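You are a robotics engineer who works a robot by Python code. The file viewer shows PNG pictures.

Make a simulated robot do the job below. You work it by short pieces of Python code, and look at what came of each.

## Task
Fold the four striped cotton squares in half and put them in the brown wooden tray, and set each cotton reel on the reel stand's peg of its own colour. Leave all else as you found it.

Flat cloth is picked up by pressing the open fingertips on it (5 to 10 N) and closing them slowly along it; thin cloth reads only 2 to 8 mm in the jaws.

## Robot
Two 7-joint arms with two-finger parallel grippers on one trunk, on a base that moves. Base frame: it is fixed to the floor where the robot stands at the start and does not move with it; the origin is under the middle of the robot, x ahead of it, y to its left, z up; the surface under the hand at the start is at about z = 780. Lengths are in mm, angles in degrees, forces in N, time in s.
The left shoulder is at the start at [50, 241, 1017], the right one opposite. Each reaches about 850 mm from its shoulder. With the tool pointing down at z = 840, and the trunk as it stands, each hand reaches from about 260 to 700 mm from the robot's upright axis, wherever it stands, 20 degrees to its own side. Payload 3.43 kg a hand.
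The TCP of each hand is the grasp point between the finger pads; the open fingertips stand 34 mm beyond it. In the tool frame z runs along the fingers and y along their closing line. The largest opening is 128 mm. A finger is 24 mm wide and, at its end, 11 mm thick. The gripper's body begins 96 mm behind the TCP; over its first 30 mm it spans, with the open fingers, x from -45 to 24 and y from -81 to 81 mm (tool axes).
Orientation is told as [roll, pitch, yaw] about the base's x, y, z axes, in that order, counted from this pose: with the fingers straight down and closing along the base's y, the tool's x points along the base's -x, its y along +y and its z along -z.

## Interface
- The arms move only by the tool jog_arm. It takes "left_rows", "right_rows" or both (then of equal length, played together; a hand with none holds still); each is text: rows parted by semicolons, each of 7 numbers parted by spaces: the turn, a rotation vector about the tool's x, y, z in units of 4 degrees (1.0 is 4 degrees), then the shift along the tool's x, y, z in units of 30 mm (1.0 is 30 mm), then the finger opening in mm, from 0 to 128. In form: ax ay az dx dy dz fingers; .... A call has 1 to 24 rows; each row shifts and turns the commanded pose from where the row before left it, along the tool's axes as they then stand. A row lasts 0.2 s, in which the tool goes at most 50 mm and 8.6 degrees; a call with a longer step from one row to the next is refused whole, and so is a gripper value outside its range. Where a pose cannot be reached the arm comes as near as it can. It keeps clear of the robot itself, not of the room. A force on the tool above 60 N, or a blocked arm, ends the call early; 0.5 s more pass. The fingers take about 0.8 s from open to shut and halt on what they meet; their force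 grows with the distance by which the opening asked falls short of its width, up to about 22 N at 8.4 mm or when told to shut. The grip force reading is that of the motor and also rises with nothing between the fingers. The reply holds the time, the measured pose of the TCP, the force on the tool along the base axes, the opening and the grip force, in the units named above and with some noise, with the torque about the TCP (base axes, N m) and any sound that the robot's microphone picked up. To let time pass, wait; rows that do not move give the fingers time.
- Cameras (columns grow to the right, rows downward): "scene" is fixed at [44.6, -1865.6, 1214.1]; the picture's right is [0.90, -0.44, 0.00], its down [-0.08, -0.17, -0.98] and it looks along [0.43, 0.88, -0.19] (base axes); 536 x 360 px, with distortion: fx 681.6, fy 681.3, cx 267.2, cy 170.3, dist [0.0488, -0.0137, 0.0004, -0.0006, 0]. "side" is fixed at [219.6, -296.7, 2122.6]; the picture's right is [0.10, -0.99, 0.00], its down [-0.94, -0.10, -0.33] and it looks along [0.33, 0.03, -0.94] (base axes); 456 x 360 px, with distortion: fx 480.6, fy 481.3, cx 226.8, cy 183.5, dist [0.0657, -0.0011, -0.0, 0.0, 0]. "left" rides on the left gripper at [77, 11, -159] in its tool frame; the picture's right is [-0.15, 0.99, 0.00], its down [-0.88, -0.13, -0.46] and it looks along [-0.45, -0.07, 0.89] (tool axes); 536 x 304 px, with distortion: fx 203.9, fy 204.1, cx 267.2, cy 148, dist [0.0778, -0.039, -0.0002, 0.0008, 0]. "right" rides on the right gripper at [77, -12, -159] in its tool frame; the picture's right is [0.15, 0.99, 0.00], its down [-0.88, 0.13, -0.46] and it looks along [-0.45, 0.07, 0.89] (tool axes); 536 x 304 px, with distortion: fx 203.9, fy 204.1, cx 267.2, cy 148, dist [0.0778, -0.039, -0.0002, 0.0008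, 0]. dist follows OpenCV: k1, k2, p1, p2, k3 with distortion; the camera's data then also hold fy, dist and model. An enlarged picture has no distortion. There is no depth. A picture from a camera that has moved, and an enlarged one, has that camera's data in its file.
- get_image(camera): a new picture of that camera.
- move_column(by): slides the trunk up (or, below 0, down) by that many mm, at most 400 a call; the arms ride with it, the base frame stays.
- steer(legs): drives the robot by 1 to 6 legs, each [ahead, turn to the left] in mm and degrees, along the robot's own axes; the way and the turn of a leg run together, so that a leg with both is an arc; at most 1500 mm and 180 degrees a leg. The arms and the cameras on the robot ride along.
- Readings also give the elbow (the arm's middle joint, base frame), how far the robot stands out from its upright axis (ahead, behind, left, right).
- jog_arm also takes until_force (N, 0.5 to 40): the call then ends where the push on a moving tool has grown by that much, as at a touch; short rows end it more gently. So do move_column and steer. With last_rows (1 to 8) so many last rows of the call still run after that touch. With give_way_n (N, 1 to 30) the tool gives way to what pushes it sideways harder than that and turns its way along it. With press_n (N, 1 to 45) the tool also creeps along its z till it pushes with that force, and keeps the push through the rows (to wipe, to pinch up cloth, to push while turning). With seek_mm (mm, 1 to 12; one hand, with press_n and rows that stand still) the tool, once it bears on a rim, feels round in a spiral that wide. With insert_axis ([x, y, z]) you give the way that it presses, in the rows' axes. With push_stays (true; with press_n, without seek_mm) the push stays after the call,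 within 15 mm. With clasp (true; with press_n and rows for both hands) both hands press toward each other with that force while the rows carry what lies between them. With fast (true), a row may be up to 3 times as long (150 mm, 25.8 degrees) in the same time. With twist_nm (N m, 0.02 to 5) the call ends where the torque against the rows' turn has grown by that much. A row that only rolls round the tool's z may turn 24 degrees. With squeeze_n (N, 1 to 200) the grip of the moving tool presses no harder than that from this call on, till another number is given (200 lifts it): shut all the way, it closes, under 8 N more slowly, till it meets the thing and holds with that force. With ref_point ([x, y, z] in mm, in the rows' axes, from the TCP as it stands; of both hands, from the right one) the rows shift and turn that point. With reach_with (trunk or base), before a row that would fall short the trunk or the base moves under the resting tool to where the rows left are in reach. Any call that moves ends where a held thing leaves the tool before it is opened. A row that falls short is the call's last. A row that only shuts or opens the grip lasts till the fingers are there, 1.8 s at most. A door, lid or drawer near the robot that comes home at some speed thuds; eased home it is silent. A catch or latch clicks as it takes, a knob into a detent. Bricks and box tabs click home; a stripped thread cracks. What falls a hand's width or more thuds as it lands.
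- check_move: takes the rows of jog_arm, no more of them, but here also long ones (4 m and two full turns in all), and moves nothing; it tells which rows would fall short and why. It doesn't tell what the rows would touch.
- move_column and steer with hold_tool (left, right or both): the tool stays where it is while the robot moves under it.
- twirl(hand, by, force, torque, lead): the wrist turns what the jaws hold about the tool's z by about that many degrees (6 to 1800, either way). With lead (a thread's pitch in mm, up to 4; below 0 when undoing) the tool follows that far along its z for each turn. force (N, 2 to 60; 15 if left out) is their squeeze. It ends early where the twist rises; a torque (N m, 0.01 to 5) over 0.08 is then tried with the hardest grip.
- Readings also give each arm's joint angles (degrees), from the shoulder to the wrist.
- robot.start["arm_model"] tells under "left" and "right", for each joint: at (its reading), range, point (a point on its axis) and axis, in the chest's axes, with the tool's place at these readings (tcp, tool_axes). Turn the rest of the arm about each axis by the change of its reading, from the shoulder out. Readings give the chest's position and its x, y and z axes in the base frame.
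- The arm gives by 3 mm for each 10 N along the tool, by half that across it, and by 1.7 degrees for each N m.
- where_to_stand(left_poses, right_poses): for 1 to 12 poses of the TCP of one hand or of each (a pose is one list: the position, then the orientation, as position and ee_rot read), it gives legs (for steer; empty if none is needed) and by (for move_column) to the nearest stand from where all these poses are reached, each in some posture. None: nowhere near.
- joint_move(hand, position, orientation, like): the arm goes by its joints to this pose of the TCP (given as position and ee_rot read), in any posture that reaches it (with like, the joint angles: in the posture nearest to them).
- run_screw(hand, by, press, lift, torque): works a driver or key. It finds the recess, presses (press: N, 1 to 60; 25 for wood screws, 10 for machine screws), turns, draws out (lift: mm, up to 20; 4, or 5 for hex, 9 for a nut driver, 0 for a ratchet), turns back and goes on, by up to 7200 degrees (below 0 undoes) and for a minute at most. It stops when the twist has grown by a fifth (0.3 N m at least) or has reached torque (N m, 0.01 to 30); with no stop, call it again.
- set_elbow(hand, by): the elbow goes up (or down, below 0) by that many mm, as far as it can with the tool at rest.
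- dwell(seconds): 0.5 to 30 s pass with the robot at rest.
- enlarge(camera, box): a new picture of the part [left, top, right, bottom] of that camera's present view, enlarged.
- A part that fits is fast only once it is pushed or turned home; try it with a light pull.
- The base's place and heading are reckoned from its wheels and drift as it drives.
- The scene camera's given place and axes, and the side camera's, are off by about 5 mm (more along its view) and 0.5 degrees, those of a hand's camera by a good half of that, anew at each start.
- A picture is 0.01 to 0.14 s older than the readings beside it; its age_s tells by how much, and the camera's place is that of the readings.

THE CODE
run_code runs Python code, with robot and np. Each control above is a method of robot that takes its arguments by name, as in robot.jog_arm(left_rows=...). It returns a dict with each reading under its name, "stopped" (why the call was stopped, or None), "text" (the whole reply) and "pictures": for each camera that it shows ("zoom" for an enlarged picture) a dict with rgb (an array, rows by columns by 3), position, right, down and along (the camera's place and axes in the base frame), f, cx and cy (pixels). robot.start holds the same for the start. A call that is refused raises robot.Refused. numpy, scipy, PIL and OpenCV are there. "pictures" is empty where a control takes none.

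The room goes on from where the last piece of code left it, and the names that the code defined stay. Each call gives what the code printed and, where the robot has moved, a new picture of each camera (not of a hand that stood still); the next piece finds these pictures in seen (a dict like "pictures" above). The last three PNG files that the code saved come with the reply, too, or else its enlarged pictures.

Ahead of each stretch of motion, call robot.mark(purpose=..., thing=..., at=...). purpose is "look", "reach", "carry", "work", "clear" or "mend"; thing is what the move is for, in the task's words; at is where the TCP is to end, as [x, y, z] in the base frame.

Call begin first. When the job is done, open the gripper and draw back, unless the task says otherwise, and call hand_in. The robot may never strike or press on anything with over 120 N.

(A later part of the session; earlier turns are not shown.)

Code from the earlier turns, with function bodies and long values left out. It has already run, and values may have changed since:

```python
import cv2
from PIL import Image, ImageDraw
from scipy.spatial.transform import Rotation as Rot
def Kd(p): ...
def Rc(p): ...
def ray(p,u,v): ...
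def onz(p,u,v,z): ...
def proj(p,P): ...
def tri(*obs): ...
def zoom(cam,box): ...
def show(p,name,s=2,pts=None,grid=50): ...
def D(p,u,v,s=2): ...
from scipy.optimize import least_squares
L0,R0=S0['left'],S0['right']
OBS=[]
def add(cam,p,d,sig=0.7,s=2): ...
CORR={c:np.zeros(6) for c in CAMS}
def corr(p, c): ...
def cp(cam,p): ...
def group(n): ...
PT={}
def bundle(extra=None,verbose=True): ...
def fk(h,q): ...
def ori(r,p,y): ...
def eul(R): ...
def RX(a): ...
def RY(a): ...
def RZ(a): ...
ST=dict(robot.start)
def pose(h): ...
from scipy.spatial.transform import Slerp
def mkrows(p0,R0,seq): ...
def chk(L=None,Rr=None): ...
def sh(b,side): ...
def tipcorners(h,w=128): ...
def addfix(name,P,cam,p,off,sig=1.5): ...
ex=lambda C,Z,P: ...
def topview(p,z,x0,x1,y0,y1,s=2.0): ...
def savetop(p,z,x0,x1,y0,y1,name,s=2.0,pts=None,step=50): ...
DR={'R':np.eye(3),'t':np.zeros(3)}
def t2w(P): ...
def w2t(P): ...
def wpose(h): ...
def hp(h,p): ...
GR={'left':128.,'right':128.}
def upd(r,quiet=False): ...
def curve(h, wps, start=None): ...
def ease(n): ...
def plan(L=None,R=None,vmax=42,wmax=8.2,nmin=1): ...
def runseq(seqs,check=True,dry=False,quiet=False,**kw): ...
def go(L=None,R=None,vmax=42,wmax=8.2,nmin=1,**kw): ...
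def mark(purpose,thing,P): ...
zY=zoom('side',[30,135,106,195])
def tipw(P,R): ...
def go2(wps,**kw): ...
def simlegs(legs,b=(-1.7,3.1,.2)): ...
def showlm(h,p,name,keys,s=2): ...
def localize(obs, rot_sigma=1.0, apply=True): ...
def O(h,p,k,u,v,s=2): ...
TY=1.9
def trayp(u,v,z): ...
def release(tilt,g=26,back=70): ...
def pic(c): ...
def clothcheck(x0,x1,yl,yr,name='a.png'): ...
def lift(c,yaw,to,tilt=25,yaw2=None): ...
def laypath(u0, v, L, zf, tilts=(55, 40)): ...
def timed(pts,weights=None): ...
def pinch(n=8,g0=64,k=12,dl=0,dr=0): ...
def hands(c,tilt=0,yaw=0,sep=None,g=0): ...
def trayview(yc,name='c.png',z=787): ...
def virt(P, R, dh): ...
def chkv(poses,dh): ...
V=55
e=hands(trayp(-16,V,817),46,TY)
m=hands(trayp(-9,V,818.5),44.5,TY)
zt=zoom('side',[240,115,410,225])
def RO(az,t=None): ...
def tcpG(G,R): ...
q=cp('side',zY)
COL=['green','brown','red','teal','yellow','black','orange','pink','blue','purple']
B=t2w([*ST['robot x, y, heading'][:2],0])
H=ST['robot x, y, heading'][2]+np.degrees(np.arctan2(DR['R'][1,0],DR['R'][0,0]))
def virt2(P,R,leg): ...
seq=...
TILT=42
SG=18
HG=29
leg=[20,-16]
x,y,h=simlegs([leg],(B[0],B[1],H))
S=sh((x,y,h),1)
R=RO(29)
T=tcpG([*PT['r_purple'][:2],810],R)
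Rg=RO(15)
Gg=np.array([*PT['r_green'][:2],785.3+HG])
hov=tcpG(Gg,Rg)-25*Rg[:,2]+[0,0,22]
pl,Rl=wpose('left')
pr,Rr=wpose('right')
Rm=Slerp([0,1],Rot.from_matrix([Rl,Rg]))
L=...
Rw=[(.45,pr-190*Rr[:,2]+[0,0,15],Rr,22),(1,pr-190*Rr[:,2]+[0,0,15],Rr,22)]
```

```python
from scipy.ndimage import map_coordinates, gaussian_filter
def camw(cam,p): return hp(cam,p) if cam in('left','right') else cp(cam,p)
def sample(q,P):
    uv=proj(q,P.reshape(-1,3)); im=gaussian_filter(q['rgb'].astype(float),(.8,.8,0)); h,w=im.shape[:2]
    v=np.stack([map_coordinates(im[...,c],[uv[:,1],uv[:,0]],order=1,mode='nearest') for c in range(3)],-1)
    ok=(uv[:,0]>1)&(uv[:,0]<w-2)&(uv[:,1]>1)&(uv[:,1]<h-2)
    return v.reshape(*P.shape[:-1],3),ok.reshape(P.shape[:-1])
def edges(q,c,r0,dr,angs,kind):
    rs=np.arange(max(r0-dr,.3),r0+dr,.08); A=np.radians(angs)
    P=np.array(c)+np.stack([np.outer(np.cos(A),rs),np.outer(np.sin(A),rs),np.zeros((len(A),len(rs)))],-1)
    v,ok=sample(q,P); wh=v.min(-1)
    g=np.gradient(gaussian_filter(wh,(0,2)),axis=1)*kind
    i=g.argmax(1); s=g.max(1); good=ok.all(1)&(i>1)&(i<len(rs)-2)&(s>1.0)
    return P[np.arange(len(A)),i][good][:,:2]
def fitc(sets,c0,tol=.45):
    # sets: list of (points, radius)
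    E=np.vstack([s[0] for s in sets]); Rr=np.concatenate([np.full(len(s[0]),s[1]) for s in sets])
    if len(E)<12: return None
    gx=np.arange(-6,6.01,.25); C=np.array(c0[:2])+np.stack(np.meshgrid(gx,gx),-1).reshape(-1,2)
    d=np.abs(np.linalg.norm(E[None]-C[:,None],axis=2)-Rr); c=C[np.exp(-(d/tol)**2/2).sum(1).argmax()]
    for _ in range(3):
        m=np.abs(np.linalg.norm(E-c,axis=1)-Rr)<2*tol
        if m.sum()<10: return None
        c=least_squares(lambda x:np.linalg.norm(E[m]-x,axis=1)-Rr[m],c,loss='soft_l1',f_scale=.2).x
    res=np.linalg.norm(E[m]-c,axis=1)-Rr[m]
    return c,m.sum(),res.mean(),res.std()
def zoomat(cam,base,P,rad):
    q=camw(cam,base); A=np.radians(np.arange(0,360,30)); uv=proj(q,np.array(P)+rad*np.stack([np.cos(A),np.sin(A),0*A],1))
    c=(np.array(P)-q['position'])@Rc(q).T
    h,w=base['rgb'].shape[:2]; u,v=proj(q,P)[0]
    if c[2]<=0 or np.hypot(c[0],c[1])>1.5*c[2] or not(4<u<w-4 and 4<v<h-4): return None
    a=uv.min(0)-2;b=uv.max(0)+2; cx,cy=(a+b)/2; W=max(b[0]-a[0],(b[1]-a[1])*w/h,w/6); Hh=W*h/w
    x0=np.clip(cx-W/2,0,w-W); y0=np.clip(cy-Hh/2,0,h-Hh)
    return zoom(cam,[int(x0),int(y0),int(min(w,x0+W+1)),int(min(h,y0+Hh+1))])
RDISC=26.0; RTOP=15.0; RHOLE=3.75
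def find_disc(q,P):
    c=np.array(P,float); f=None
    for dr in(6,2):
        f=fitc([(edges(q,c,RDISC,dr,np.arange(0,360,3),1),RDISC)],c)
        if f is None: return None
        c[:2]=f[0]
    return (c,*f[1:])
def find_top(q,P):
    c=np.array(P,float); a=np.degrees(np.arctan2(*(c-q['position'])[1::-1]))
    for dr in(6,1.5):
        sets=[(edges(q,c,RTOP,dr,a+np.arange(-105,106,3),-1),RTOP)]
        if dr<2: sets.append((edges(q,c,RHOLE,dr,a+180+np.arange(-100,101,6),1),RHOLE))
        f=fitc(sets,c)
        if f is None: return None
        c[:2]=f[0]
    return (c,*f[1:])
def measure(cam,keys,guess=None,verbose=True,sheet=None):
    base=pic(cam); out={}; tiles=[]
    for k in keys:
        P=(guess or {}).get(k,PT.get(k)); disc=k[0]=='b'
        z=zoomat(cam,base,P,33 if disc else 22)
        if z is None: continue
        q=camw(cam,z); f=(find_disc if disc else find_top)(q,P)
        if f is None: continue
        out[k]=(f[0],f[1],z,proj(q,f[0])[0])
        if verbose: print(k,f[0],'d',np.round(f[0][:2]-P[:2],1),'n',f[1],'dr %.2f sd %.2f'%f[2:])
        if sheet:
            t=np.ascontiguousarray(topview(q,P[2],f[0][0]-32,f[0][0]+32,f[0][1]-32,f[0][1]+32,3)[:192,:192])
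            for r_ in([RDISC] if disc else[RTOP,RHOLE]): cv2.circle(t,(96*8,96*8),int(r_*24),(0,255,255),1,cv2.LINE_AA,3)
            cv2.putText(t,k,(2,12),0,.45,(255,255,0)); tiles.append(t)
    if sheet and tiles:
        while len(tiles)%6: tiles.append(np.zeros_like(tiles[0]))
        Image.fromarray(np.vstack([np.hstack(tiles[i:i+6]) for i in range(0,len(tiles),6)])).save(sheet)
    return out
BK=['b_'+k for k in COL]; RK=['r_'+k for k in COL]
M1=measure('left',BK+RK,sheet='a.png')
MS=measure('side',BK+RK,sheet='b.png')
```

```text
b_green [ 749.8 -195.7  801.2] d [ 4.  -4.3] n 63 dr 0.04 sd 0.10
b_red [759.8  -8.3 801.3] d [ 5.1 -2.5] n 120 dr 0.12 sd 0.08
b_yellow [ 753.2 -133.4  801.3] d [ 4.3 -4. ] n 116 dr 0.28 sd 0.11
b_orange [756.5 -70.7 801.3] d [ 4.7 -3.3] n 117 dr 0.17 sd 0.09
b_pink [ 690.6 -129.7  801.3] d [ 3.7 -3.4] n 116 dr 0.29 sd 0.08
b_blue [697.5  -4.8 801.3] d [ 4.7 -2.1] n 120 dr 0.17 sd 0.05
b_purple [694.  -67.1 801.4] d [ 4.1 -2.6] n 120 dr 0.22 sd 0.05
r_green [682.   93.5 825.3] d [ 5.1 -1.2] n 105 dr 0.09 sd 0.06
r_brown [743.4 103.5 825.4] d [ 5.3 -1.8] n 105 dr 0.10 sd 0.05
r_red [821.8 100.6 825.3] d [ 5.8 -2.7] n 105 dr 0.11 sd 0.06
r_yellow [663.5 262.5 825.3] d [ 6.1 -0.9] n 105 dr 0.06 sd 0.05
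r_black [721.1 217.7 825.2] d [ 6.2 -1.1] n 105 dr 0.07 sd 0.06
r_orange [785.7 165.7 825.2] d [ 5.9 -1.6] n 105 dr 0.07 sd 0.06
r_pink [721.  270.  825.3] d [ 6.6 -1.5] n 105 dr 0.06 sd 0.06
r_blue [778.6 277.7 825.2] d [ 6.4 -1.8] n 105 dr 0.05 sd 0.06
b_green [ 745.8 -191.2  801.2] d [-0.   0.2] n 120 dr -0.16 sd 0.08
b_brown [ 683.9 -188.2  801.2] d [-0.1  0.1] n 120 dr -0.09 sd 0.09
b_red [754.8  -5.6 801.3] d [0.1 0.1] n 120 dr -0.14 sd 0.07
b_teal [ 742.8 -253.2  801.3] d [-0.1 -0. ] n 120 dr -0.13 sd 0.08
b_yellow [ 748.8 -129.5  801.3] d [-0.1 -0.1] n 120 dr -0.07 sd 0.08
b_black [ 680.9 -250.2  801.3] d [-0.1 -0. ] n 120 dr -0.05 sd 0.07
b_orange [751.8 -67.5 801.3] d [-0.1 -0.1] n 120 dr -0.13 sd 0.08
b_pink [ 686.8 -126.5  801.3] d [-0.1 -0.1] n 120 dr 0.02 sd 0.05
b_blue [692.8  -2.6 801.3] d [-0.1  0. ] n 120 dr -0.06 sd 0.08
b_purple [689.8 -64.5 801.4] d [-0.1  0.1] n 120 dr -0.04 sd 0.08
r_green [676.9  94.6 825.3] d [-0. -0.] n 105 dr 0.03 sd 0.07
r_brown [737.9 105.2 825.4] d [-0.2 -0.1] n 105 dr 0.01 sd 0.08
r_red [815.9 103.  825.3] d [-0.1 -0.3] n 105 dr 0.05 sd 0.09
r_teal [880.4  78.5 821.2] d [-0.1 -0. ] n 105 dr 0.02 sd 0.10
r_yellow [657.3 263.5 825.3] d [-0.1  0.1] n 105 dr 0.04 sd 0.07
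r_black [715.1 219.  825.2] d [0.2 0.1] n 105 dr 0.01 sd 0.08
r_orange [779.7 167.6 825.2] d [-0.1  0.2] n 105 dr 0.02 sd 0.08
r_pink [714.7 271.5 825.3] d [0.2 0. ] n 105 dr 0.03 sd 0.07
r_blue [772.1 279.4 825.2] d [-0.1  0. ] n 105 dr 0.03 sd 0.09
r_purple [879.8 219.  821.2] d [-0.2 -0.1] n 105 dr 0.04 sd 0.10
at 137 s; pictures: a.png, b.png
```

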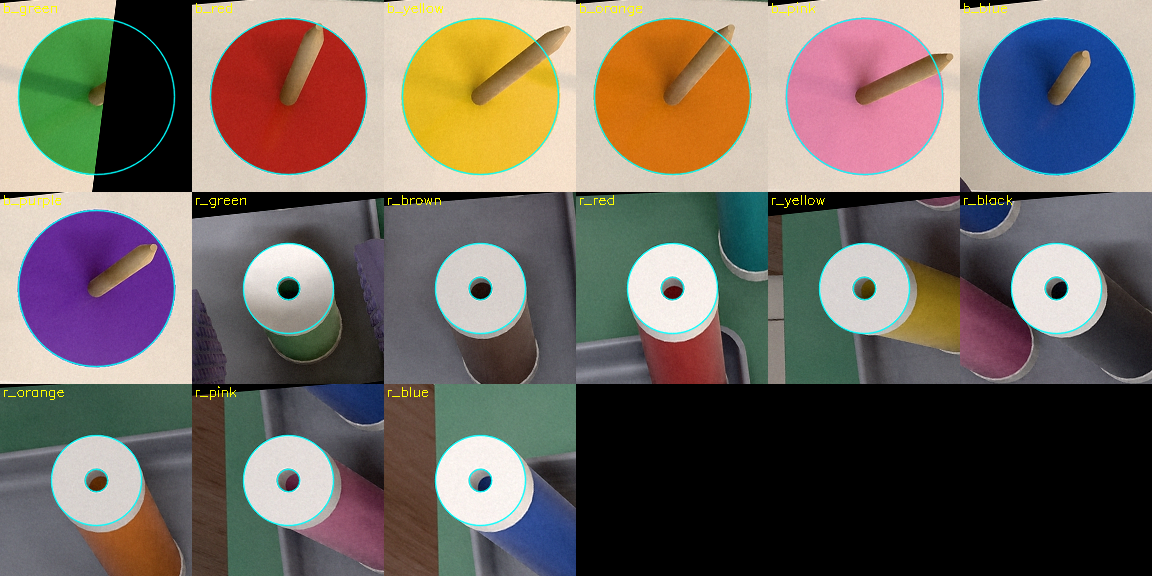

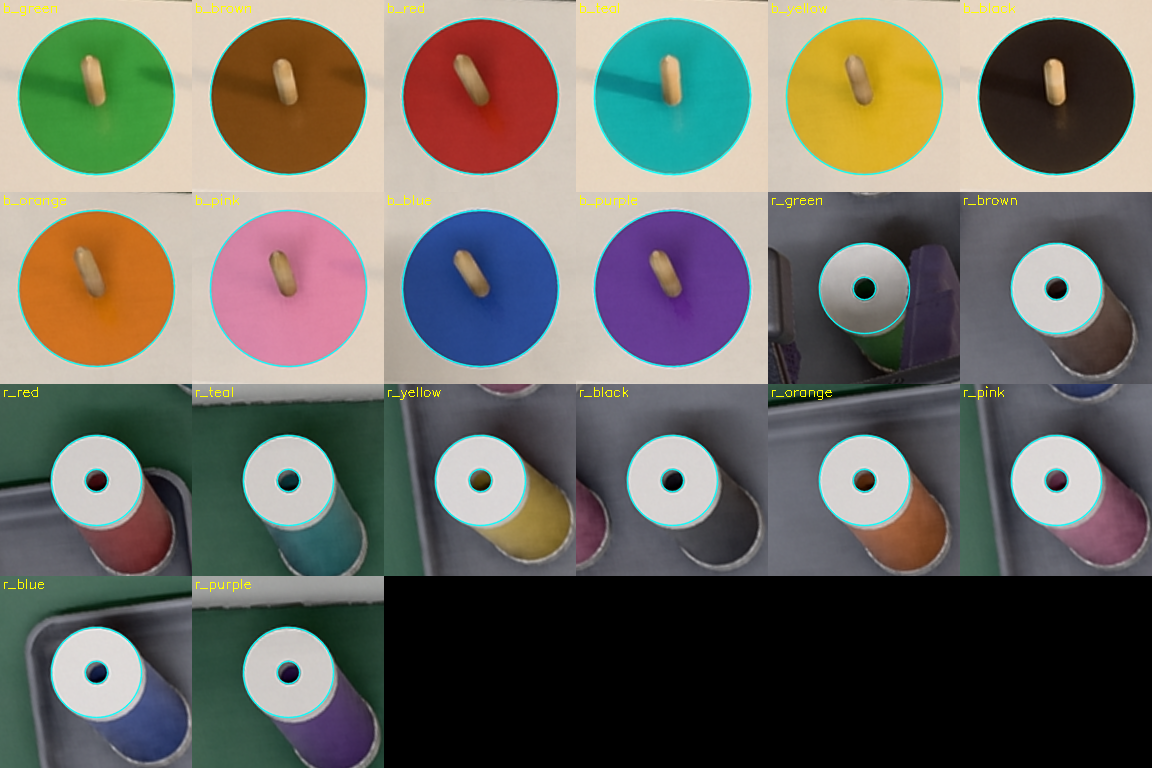

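```python
for k,v in MS.items(): PT[k]=v[0].copy()
# camera in the tool frame (nominal), from the start picture
p0=np.array(robot.start['left_position']); R0t=ori(*robot.start['left_ee_rot'])
CT=dict(L0); CT['position']=R0t.T@(L0['position']-p0)
for k in('right','down','along'): CT[k]=R0t.T@L0[k]
print('seam nominal',proj(CT,[[12,0,34],[12,0,0]]),'with corr',proj(corr(CT,CORR['left']),[[12,0,34],[12,0,0]]))
VIEWS=[M1]
C0=CORR['left'].copy()
def solve(views,sig=.25,verbose=True):
    a0=np.degrees(np.arctan2(DR['R'][1,0],DR['R'][0,0])); c=np.array([720,0,810.]); t0=t2w(c)-c
    def f(x,ret=False):
        r=[]
        for i,M in enumerate(views):
            e=x[10+6*i:16+6*i]; Re=Rot.from_rotvec(np.radians(e[:3])).as_matrix()
            for k,(P,n,z,uv) in M.items():
                if n<70 or k not in PT: continue
                q=corr(z,x[:6]); A=onz(q,*uv,PT[k][2]-x[8]); A=c+Re@(A-c)+e[3:]*[1,1,0]+(A-q['position'])*e[5]/(A[2]-q['position'][2])*[-1,-1,0]
                r+=list(((A-c)@RZ(x[9]).T+c+[x[6],x[7],0]-PT[k])[:2]/sig)
            r+=list(e/[.05,.05,.12,.5,.5,.5])
        r+=list((x[:6]-C0*.6)/[.22,.22,.22,1.8,1.8,2.2])+[x[8]/.7]
        uv=proj(corr(CT,x[:6]),[[12,0,33.5],[12,0,0]]); r+=[(uv[0,0]-263.7)/.3,(uv[0,1]-118.0)/.7]
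        return np.array(r)
    s=least_squares(f,np.r_[CORR['left'],t0[:2],0,a0,np.zeros(6*len(views))],loss='soft_l1'); x=s.x
    CORR['left']=x[:6]; DR['R']=RZ(x[9]); DR['t']=c+x[6:9]-RZ(x[9])@c
    if verbose: print('corr',np.round(x[:6],2).tolist(),'drift',np.round(x[6:10],2).tolist(),'rms',np.sqrt((s.fun**2).mean()).round(2),'view errs',np.round(x[10:].reshape(-1,6)[:,3:],1).tolist())
solve(VIEWS)
print(proj(corr(CT,CORR['left']),[[12,0,33.5]]),wpose('left')[0],eul(wpose('left')[1]))
for k,(P,n,z,uv) in M1.items(): print(k,np.round(onz(hp('left',z),*uv,PT[k][2])-PT[k],1),end=' ')
```

```text
seam nominal [[266.2 118.4]
 [266.  131.6]] with corr [[264.2 117.6]
 [263.7 130.5]]
corr [0.02, 0.15, -0.02, 2.93, 0.72, -1.6] drift [8.15, 0.47, -0.0, -0.46] rms 0.28 view errs [[-0.0, 0.0, -0.0]]
[[263.7 118. ]] [643.7  88.6 868.5] [   0.2   41.8 -164.4]
b_green [-0.1  0.2  0. ] b_red [-0. -0.  0.] b_yellow [-0. -0.  0.] b_orange [ 0.1 -0.   0. ] b_pink [-0.1 -0.   0. ] b_blue [ 0.1 -0.   0. ] b_purple [ 0. -0.  0.] r_green [-0.   0.1  0. ] r_brown [-0.  0.  0.] r_red [-0.1 -0.   0. ] r_yellow [ 0.  -0.1  0. ] r_black [-0.   0.1  0. ] r_orange [0. 0. 0.] r_pink [ 0.  -0.1  0. ] r_blue [0.  0.1 0. ]
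at 137 s; pictures: none, as the robot has not moved
```

```python
def grasp(k,az,tilt=None):
    R=RO(az,tilt); P=PT['r_'+k]; T=tcpG([P[0],P[1],P[2]-40+HG],R)
    s=plan(L=[(1,T,R,GR['left'])],vmax=16,nmin=4)
    s['left']+=[(T,R,GR['left']),(T,R,36),(T,R,24),(T,R,24)]
    mark('reach',k+' cotton reel',T); r=runseq(s,quiet=True); p,Q=wpose('left')
    print(k,'stopped',r['stopped'],'err',p-T,'w',r['left_width'],r['left_grasp_force'],'F',r['left_force'])
    return r
r=grasp('green',15)
M2=measure('left',BK+RK,sheet='a.png')
show(zoom('left',[205,85,325,153]),'b.png'); show(zoom('scene',[135,135,225,195]),'c.png')
```

```text
green stopped None err [ 0.4 -0.   0.3] w 29.1 12.9 F [0.7, 0.2, -0.3]
b_red [754.9  -5.6 801.3] d [0.1 0. ] n 117 dr -0.07 sd 0.05
b_yellow [ 748.9 -129.6  801.3] d [ 0.1 -0.1] n 86 dr -0.01 sd 0.06
b_orange [752.  -67.5 801.3] d [ 0.2 -0. ] n 115 dr -0.06 sd 0.05
b_pink [ 686.9 -126.6  801.3] d [ 0.1 -0.1] n 76 dr 0.02 sd 0.04
b_blue [693.   -2.6 801.3] d [0.2 0. ] n 120 dr 0.00 sd 0.06
b_purple [689.9 -64.5 801.4] d [ 0.1 -0. ] n 119 dr 0.02 sd 0.06
r_green [677.4  92.4 825.3] d [ 0.5 -2.2] n 105 dr 0.05 sd 0.12
r_brown [737.9 105.2 825.4] d [0.  0.1] n 105 dr 0.03 sd 0.06
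r_red [815.8 103.  825.3] d [-0.1 -0. ] n 61 dr 0.03 sd 0.07
r_yellow [657.5 263.4 825.3] d [ 0.1 -0.1] n 105 dr 0.05 sd 0.07
r_black [715.1 219.1 825.2] d [0.  0.1] n 105 dr 0.05 sd 0.06
r_orange [779.7 167.5 825.2] d [ 0.1 -0.1] n 105 dr 0.05 sd 0.06
r_pink [714.8 271.4 825.3] d [ 0.1 -0.1] n 105 dr 0.05 sd 0.06
r_blue [772.2 279.3 825.2] d [ 0.1 -0.1] n 105 dr 0.06 sd 0.06
at 140 s; pictures: scene, left, side, a.png, b.png, c.png
```

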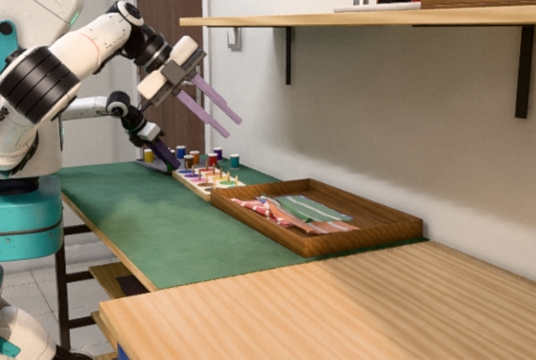

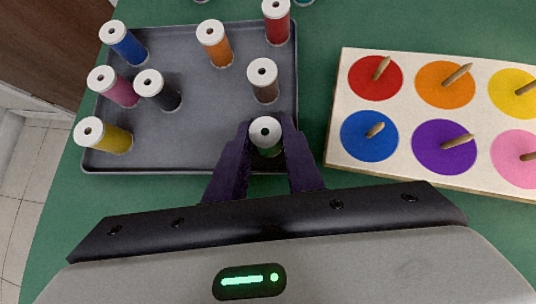

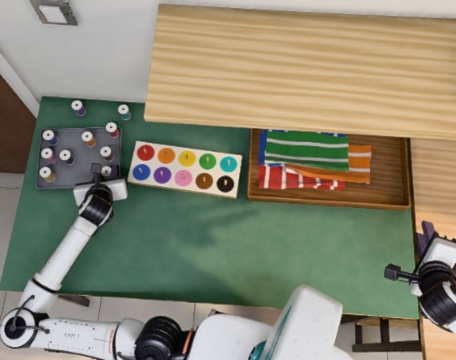

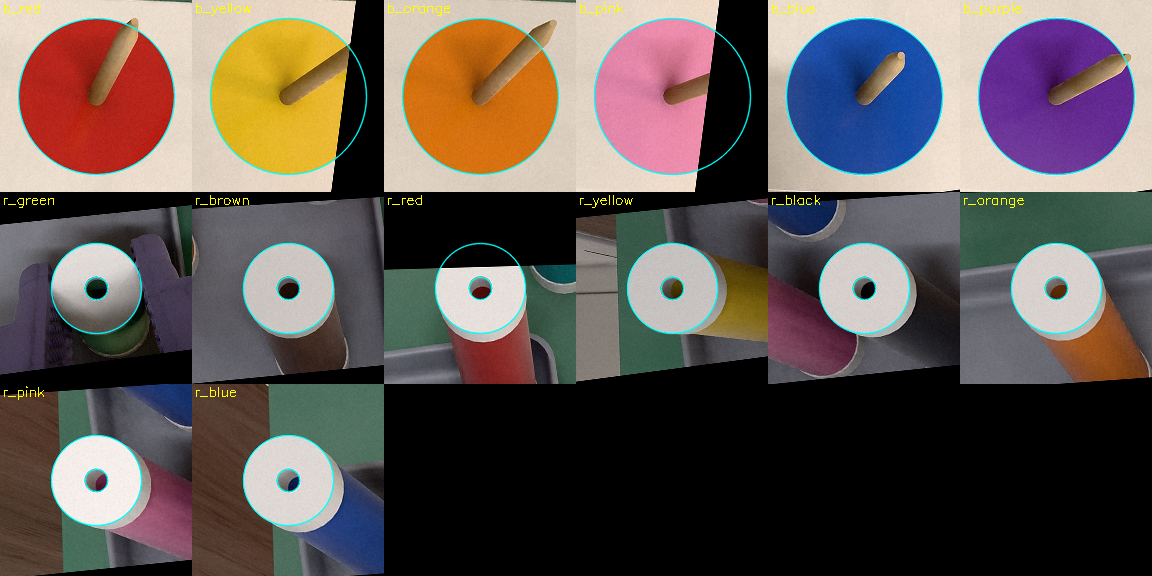

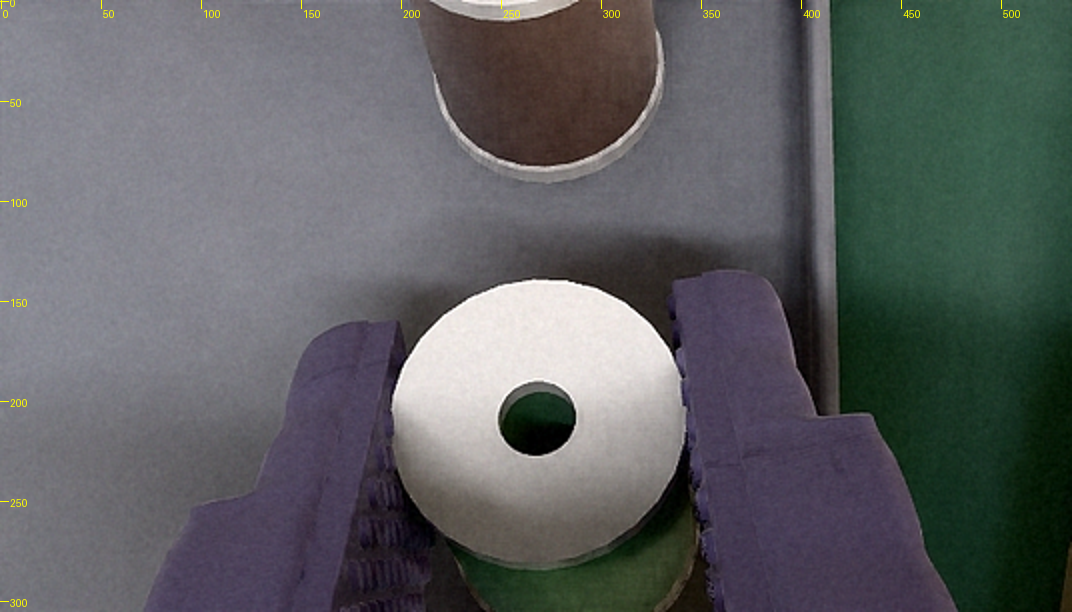

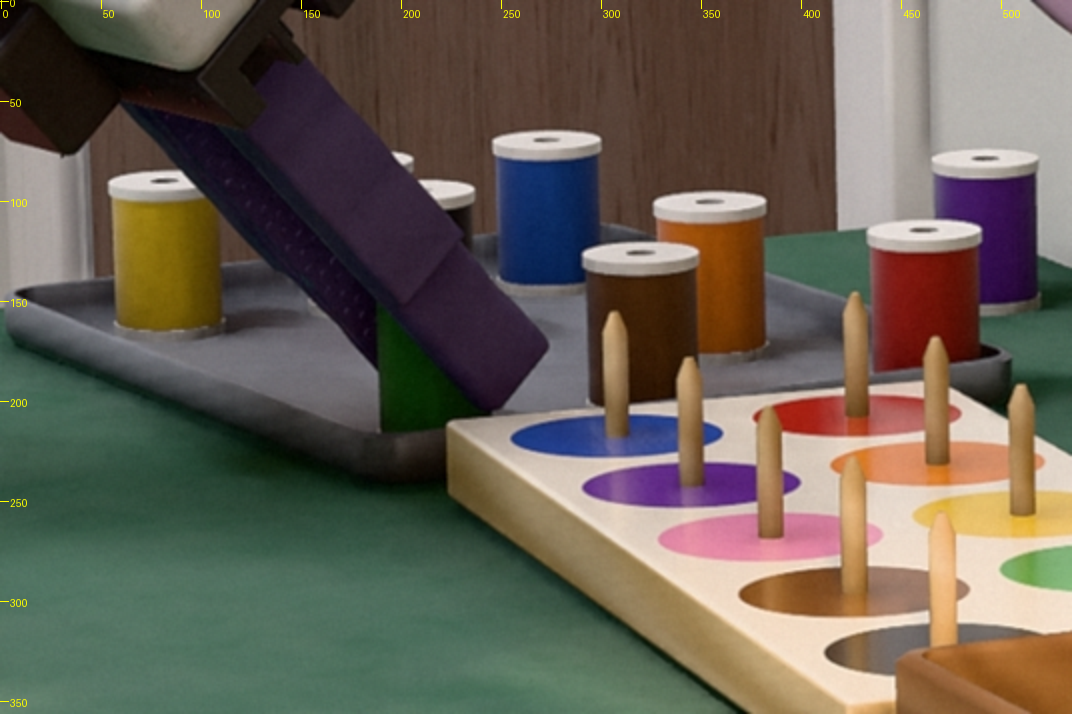

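```python
def held(Ptop):
    p,R=wpose('left'); return R.T@(np.array(Ptop)-p)
OFF=held(M2['r_green'][0]); print('top in tool',OFF,'nominal',RO(0).T@(np.array([0,0,11.])+SG*RO(0)[:,2]))
ZB=801.3; ZH=ZB+31.2+5+40   # reel top when hovering over a peg
def pegaz(k): 
    S=t2w(np.array(ST['chest position'])+np.array(ST['chest axes']).T@[50,241,0]); P=PT['b_'+k]
    return float(np.clip(np.degrees(np.arctan2(P[1]-S[1],P[0]-S[0])),-12,8))
def carry(k,tilt=None,zc=897):
    p,R0_=wpose('left'); R=RO(pegaz(k),tilt); top0=p+R0_@OFF; P=PT['b_'+k]; top1=np.array([P[0],P[1],ZH])
    d=top1-top0; d[2]=0; D_=np.linalg.norm(d); u=d/D_
    Rm=Slerp([0,1],Rot.from_matrix([R0_,R]))
    tops=[top0+[0,0,38],np.r_[(top0+u*18)[:2],zc-14],np.r_[(top0+u*min(60,.45*D_))[:2],zc],np.r_[(top1-u*min(28,.25*D_))[:2],zc],np.r_[top1[:2],ZH+7],top1]
    fr=[0,.04,.25,.92,1,1]; seg=np.linalg.norm(np.diff(np.array([top0]+tops),axis=0),axis=1)*np.array([1.6,1.4,1.1,1,1.5,3]); ts=np.cumsum(seg)/seg.sum(); ts[-1]=1
    w=[(t,tp-Rm(f).as_matrix()@OFF,Rm(f).as_matrix(),24) for t,tp,f in zip(ts,tops,fr)]
    mark('carry',k+' cotton reel',w[-1][1]); r=go(w,vmax=42,quiet=True)
    print('carry',r['stopped'],'err',wpose('left')[0]-w[-1][1],'w',r['left_width'],'F',r['left_force'],'el',r['left_elbow'],'q',r['left_joint angles'])
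def aim(k,sheet='a.png'):
    p,R=wpose('left'); top=p+R@OFF
    near=sorted([b for b in BK if b!='b_'+k and b[2:] not in DONE],key=lambda b:np.linalg.norm(PT[b]-PT['b_'+k]))[:5]
    done=sorted(['p_'+c for c in DONE],key=lambda b:np.linalg.norm(PT[b][:2]-PT['b_'+k][:2]))[:4]
    M=measure('left',['h','b_'+k]+near+done,guess={'h':top},verbose=False,sheet=sheet)
    ds={b:(M[b][0]-PT[b])[:2] for b in M if b!='h' and M[b][1]>=45}
    print({b:(np.round(v,1).tolist(),int(M[b][1])) for b,v in ds.items()})
    e=np.median(np.array(list(ds.values())),axis=0)
    err=PT['b_'+k][:2]+e-M['h'][0][:2]
    print('reel vs expected',np.round(M['h'][0]-top,2),'n',M['h'][1],'scene shift',np.round(e,2),'MOVE',np.round(err,2).tolist())
    return err,M
DONE=[]
carry('green'); err,M3=aim('green')
zz=zoom('scene',[180,140,270,200]); q=cp('scene',zz); P=PT['b_green']; show(zz,'b.png',pts=proj(q,[[P[0],P[1],z] for z in(832.5,837.5,877.5)]))
```

```text
top in tool [6.8 2.1 9.8] nominal [ 7.4 -0.   9.8]
carry None err [-0.5  0.1  0.7] w 29.1 F [-0.2, 0.4, -0.5] el [413.0, 78.0, 1097.0] q [120.9, 59.6, -119.5, 117.1, -117.2, 62.1, 70.7]
{'b_green': ([-0.7, -0.6], 57), 'b_yellow': ([-0.6, -0.3], 68), 'b_brown': ([-0.8, -0.7], 49), 'b_teal': ([-0.7, -0.7], 86), 'b_black': ([-0.7, -0.6], 48)}
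reel vs expected [ 0.3 -0.1  0. ] n 105 scene shift [-0.7 -0.6] MOVE [-0.57, -0.57]
at 143 s; pictures: scene, left, side, a.png, b.png
```

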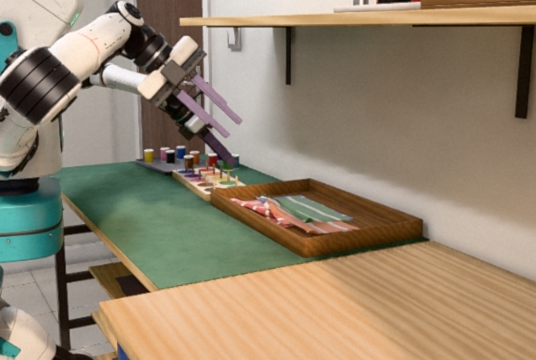

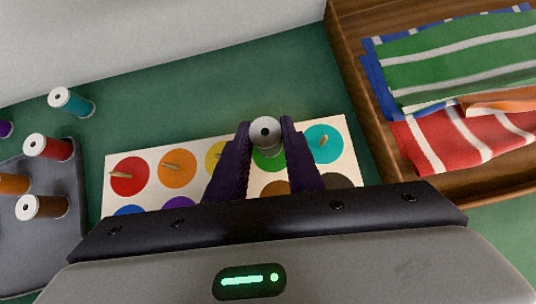

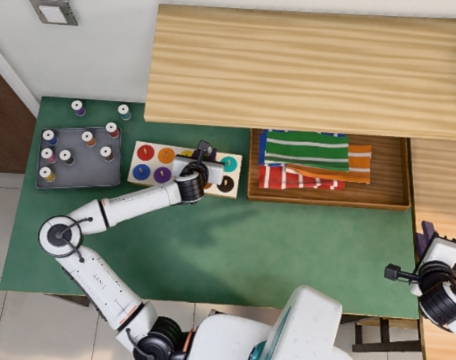

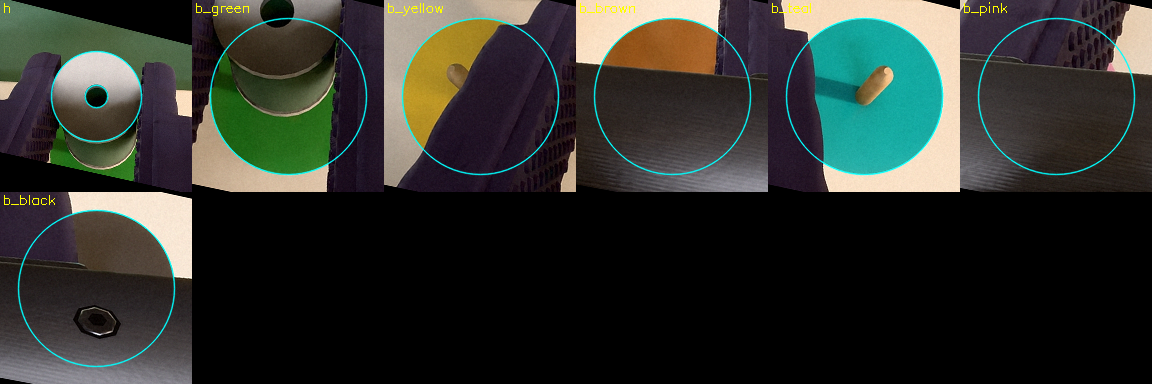

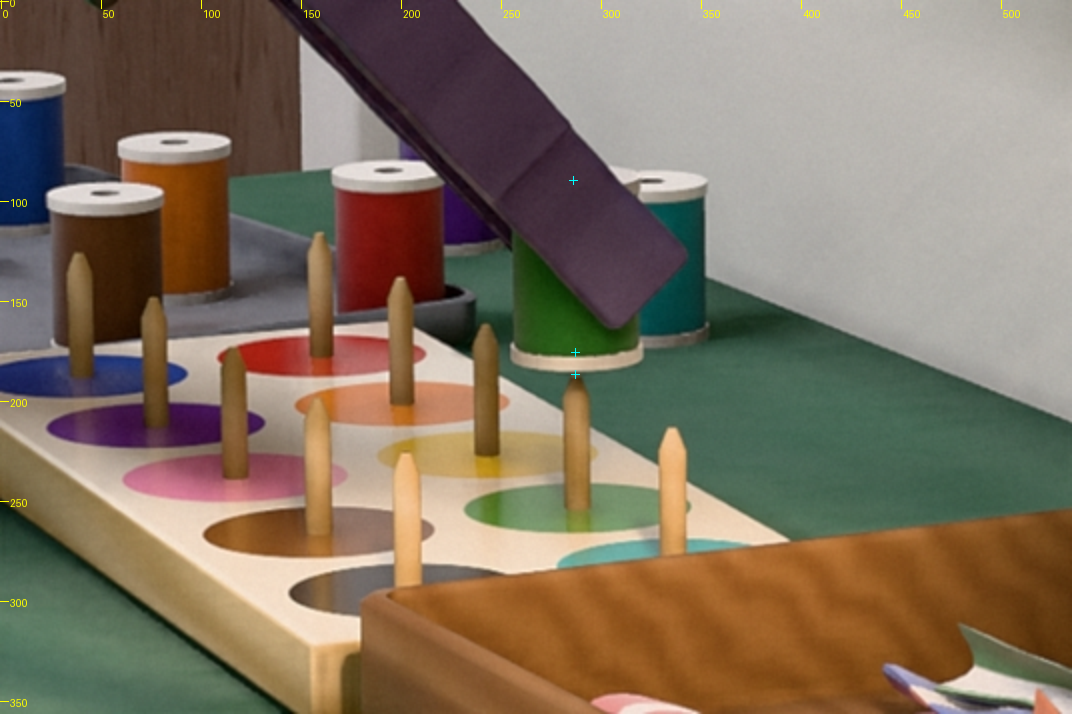

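```python
def insert(k,err):
    p,R=wpose('left'); top=p+R@OFF; dz=top[2]-(ZB+40.2); e=np.r_[err,0]
    seq=[(p+e+[0,0,-2],R,24)]+[(p+e+[0,0,-z],R,24) for z in np.linspace(2,dz,8)[1:]]
    mark('carry',k+' cotton reel',seq[-1][0]); r=runseq({'left':seq},quiet=True,until_force=6)
    p2,R2=wpose('left'); rest=(p2+R2@OFF)[2]-40-ZB
    print('insert',r['stopped'],'bottom above stand %.1f'%rest,'w',r['left_width'],'F',r['left_force'])
    return rest,r
rest,r=insert('green',err)
show(zoom('scene',[180,140,270,200]),'b.png')
```

```text
insert None bottom above stand 1.8 w 29.1 F [-0.4, 0.7, 3.1]
at 145 s; pictures: scene, left, side, b.png
```

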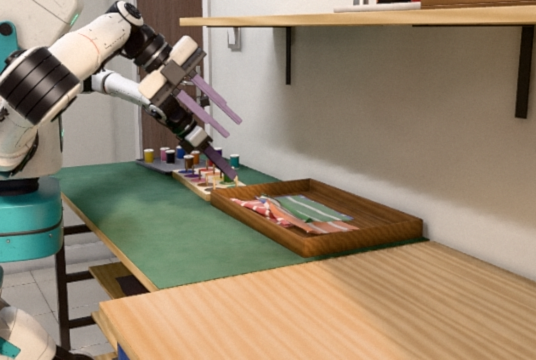

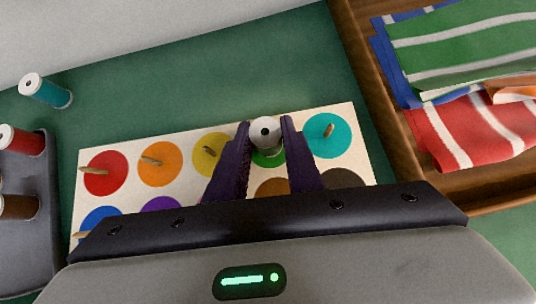

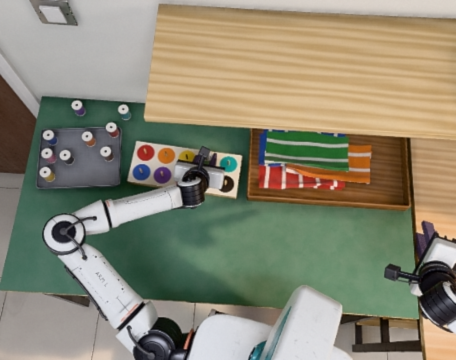

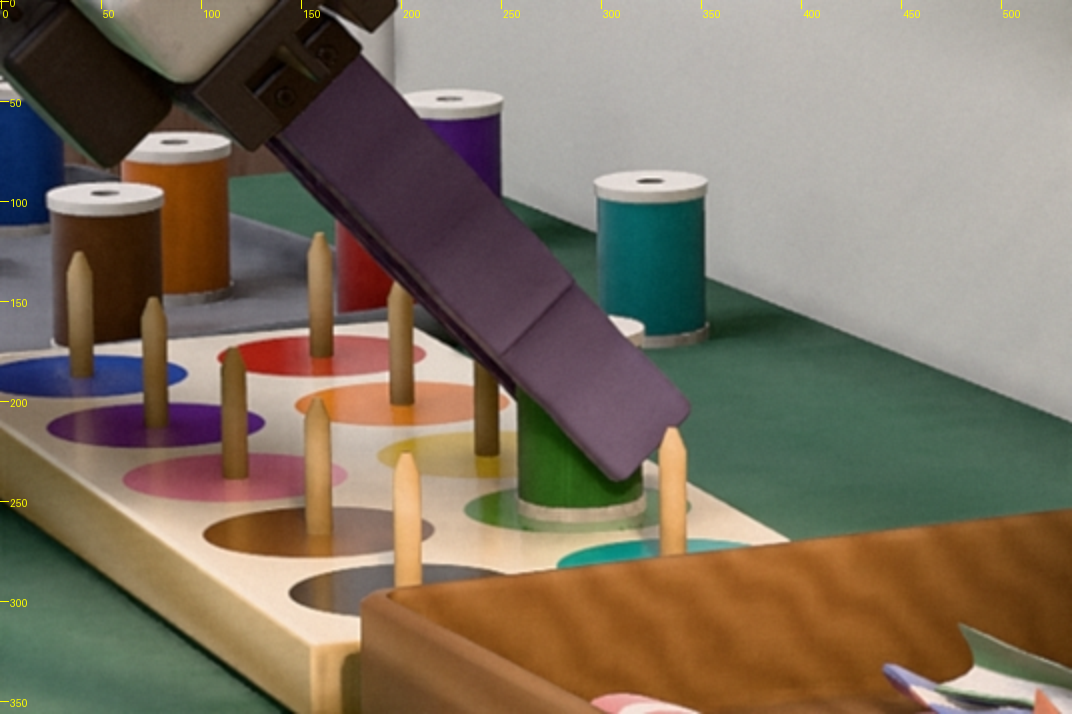

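```python
def fingerpts(w):
    P=[]
    for s in(1,-1):
        for z in np.arange(-96,34.1,2.5):
            th=11.5 if z>-1 else 18; hw=12 if z>-1 else 14
            for x in np.linspace(-hw,hw,5):
                for y in(0,th/2,th): P.append([x,2.1+s*(w/2+y),z])
    return np.array(P)
def clearance(T,R,w,tops):
    P=fingerpts(w)@R.T+T; best=99
    for c in tops:
        dr=np.linalg.norm(P[:,:2]-c[:2],axis=1)-15; dz=P[:,2]-c[2]
        best=min(best,np.where((dr>0)&(dz>0),np.hypot(dr,dz),np.maximum(dr,dz)).min())
    return best
GOFF=np.array([7.2,2.1,9.8])
S=t2w(np.array(ST['chest position'])+np.array(ST['chest axes']).T@[50,241,0]); AZ={}
for i,k in enumerate(COL[1:],1):
    P=PT['r_'+k]; a0=np.degrees(np.arctan2(P[1]-S[1],P[0]-S[0])); s=''
    for az in (0,10,20,30,40):
        R=RO(az); T=P-R@GOFF; s+='  %d: %.0f/%.0f'%(az,clearance(T,R,44,[PT['r_'+c] for c in COL[i+1:]]),np.linalg.norm(T-236*R[:,2]-S))
    R=RO(pegaz(k)); T=PT['b_'+k]+[0,0,40]-R@GOFF
    print(k,'dir %.0f'%a0,s,'| place %.0f'%clearance(T,R,42,[PT['b_'+c]+[0,0,40] for c in COL if c!=k]))
```

```text
brown dir 26   0: 21/426  10: 23/411  20: 27/402  30: 32/401  40: 28/407 | place 10
red dir 23   0: 11/490  10: 15/477  20: 18/471  30: 16/472  40: 15/480 | place 8
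teal dir 19   0: 58/535  10: 62/525  20: 67/522  30: 73/526  40: 78/536 | place 8
yellow dir 44   0: 25/489  10: 21/465  20: 19/446  30: 19/433  40: 14/426 | place 9
black dir 37   0: 4/487  10: 3/467  20: 1/452  30: -1/443  40: 0/441 | place 8
orange dir 30   0: 55/498  10: 59/481  20: 60/471  30: 58/467  40: 58/470 | place 8
pink dir 41   0: 25/528  10: 28/506  20: 23/489  30: 19/478  40: 14/474 | place 9
blue dir 38   0: 77/570  10: 73/550  20: 70/535  30: 70/526  40: 70/523 | place 8
purple dir 29   0: 99/608  10: 99/592  20: 99/583  30: 99/579  40: 99/583 | place 8
at 145 s; pictures: none, as the robot has not moved
```

```python
AZ={'brown':(18,44),'red':(20,44),'teal':(15,44),'yellow':(25,44),'black':(0,39),'orange':(22,44),'pink':(22,44),'blue':(28,44),'purple':(28,44)}
def letgo_seq(g=42):
    p,R=wpose('left'); return [(p,R,34),(p,R,g),(p,R,g)]
def fetch(k,prev,tilt=None,zc=893):
    az,g=AZ[k]; p,R0_=wpose('left'); R=RO(az,tilt); top0=p+R0_@GOFF; top1=PT['r_'+k].copy()
    d=top1-top0; d[2]=0; D_=np.linalg.norm(d); u=d/D_; back0=-R0_[:,2]*[1,1,0]; back1=-R[:,2]*[1,1,0]
    Rm=Slerp([0,1],Rot.from_matrix([R0_,R]))
    tops=[top0+[0,0,30]+8*back0,np.r_[(top0+u*30+12*back0)[:2],zc],np.r_[(top1-u*min(45,.3*D_)+15*back1)[:2],zc-4],top1+[0,0,34]+10*back1,top1+[0,0,12]+3*back1,top1]
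    fr=[0,.1,.88,1,1,1]; seg=np.linalg.norm(np.diff(np.array([top0]+tops),axis=0),axis=1)*np.array([1.6,1.3,1,1.4,2,3]); ts=np.cumsum(seg)/seg.sum(); ts[-1]=1
    w=[(t,tp-Rm(f).as_matrix()@GOFF,Rm(f).as_matrix(),42 if i<2 else g) for i,(t,tp,f) in enumerate(zip(ts,tops,fr))]
    mark('clear',prev+' cotton reel',p); runseq({'left':letgo_seq()},quiet=True,check=False)
    DONE.append(prev); PT['p_'+prev]=PT['b_'+prev]+[0,0,40]
    if abs(g-42)<3: w=[(a,b,c,42) for a,b,c,_ in w]; g=42
    s=plan(L=w,vmax=44); T=w[-1][1]
    s['left']+=[(T,R,g),(T,R,24),(T,R,24),(T,R,24)]
    mark('reach',k+' cotton reel',T); r=runseq(s,quiet=True); p,Q=wpose('left')
    print('fetch',k,'stopped',r['stopped'],'err',p-T,'w',r['left_width'],r['left_grasp_force'],'F',r['left_force'],'el',r['left_elbow'],'q',r['left_joint angles'])
    M=measure('left',['h'],guess={'h':p+Q@GOFF},verbose=False); global OFF
    P=onz(hp('left',M['h'][2]),*M['h'][3],PT['r_'+k][2]); OFF=held(P); print('in hand',OFF,'moved',P-PT['r_'+k],'n',M['h'][1])
    return r
r=fetch('brown','green')
show(zoom('scene',[150,135,270,216]),'b.png')
```

```text
fetch brown stopped None err [-1.7  0.6 -0.5] w 28.8 10.9 F [0.4, -0.4, 0.6] el [282.0, 152.0, 1013.0] q [115.6, 91.9, -117.6, 105.0, -122.2, 58.5, 50.8]
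in hand [ 8.9  2.3 10.5] moved [-0.1  1.   0. ] n 105
at 150 s; pictures: scene, left, side, b.png
```

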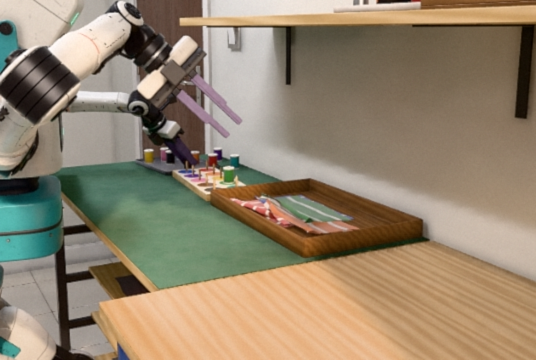

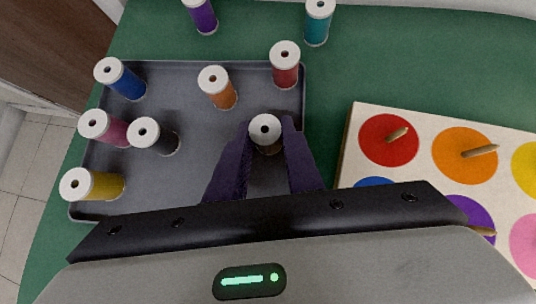

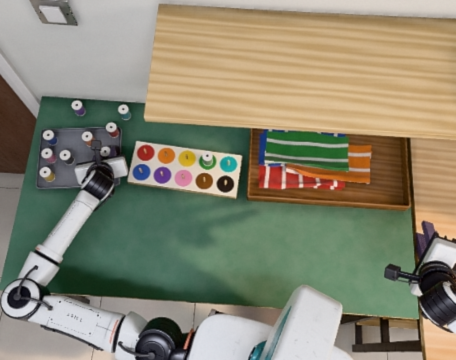

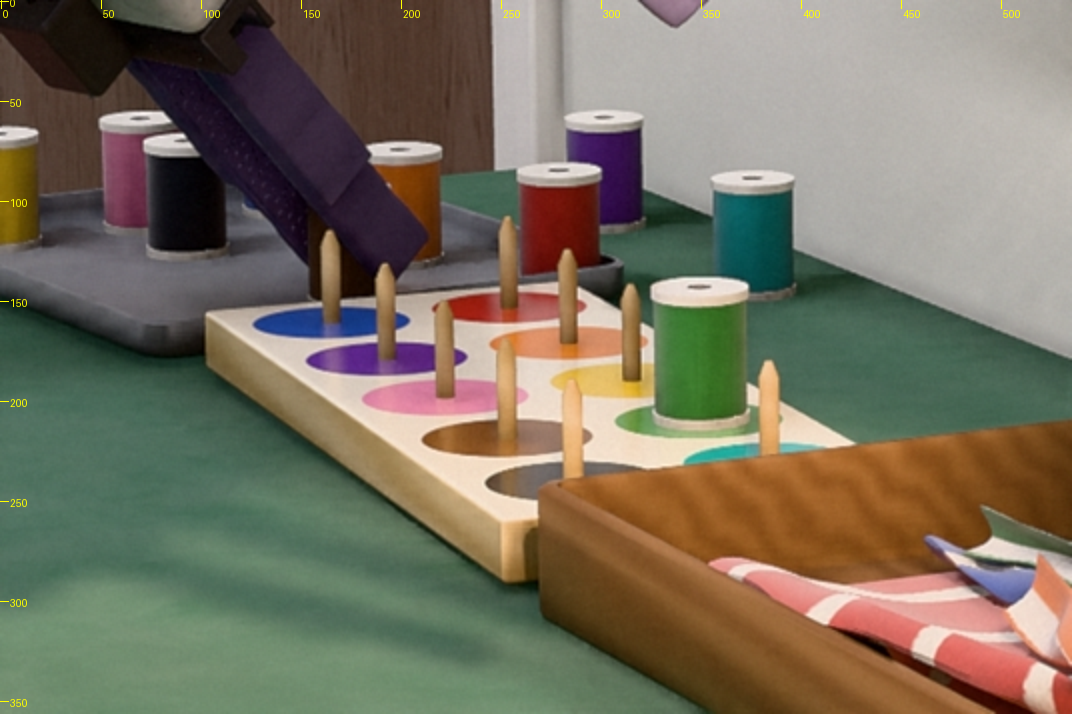

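```python
def aim(k,sheet='a.png'):
    p,R=wpose('left'); top=p+R@OFF
    near=sorted(BK,key=lambda b:np.linalg.norm(PT[b]-PT['b_'+k]))[:7]
    M=measure('left',['h']+near,guess={'h':top},verbose=False,sheet=sheet)
    ds={b:(M[b][0]-PT[b])[:2] for b in M if b!='h' and M[b][1]>=45}
    print({b:(np.round(v,1).tolist(),int(M[b][1])) for b,v in ds.items()})
    A=np.array(list(ds.values())); e=np.median(A,axis=0); agree=(np.linalg.norm(A-e,axis=1)<.6).sum()
    err=PT['b_'+k][:2]+e-M['h'][0][:2]
    ok=agree>=2 and np.linalg.norm(err)<4 and np.linalg.norm(M['h'][0]-top)<1.2 and M['h'][1]>80
    print('reel vs expected',np.round(M['h'][0]-top,2),'n',M['h'][1],'scene shift',np.round(e,2),'MOVE',np.round(err,2).tolist(),'ok',ok)
    return err,ok
def put(k,tilt=None):
    carry(k,tilt); err,ok=aim(k)
    if not ok: return False
    rest,r=insert(k,err); return rest<3
print(put('brown'))
show(zoom('scene',[165,140,265,207]),'b.png')
```

```text
carry None err [ 0.3 -1.1 -1.5] w 28.8 F [-2.2, 1.2, -0.2] el [390.0, 101.0, 1081.0] q [120.3, 66.5, -116.0, 131.0, -120.6, 69.9, 75.7]
{'b_brown': ([-0.7, -0.5], 54), 'b_pink': ([-0.6, -0.4], 60), 'b_green': ([-0.6, -0.5], 67), 'b_black': ([-0.7, -0.6], 88), 'b_yellow': ([-0.6, -0.5], 120), 'b_teal': ([-0.6, -0.6], 120), 'b_purple': ([-0.5, -0.4], 120)}
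reel vs expected [0.5 0.  0. ] n 102 scene shift [-0.6 -0.5] MOVE [-1.4, 0.56] ok True
insert None bottom above stand 2.1 w 28.8 F [-0.1, 1.0, 2.4]
True
at 155 s; pictures: scene, left, side, a.png, b.png
```

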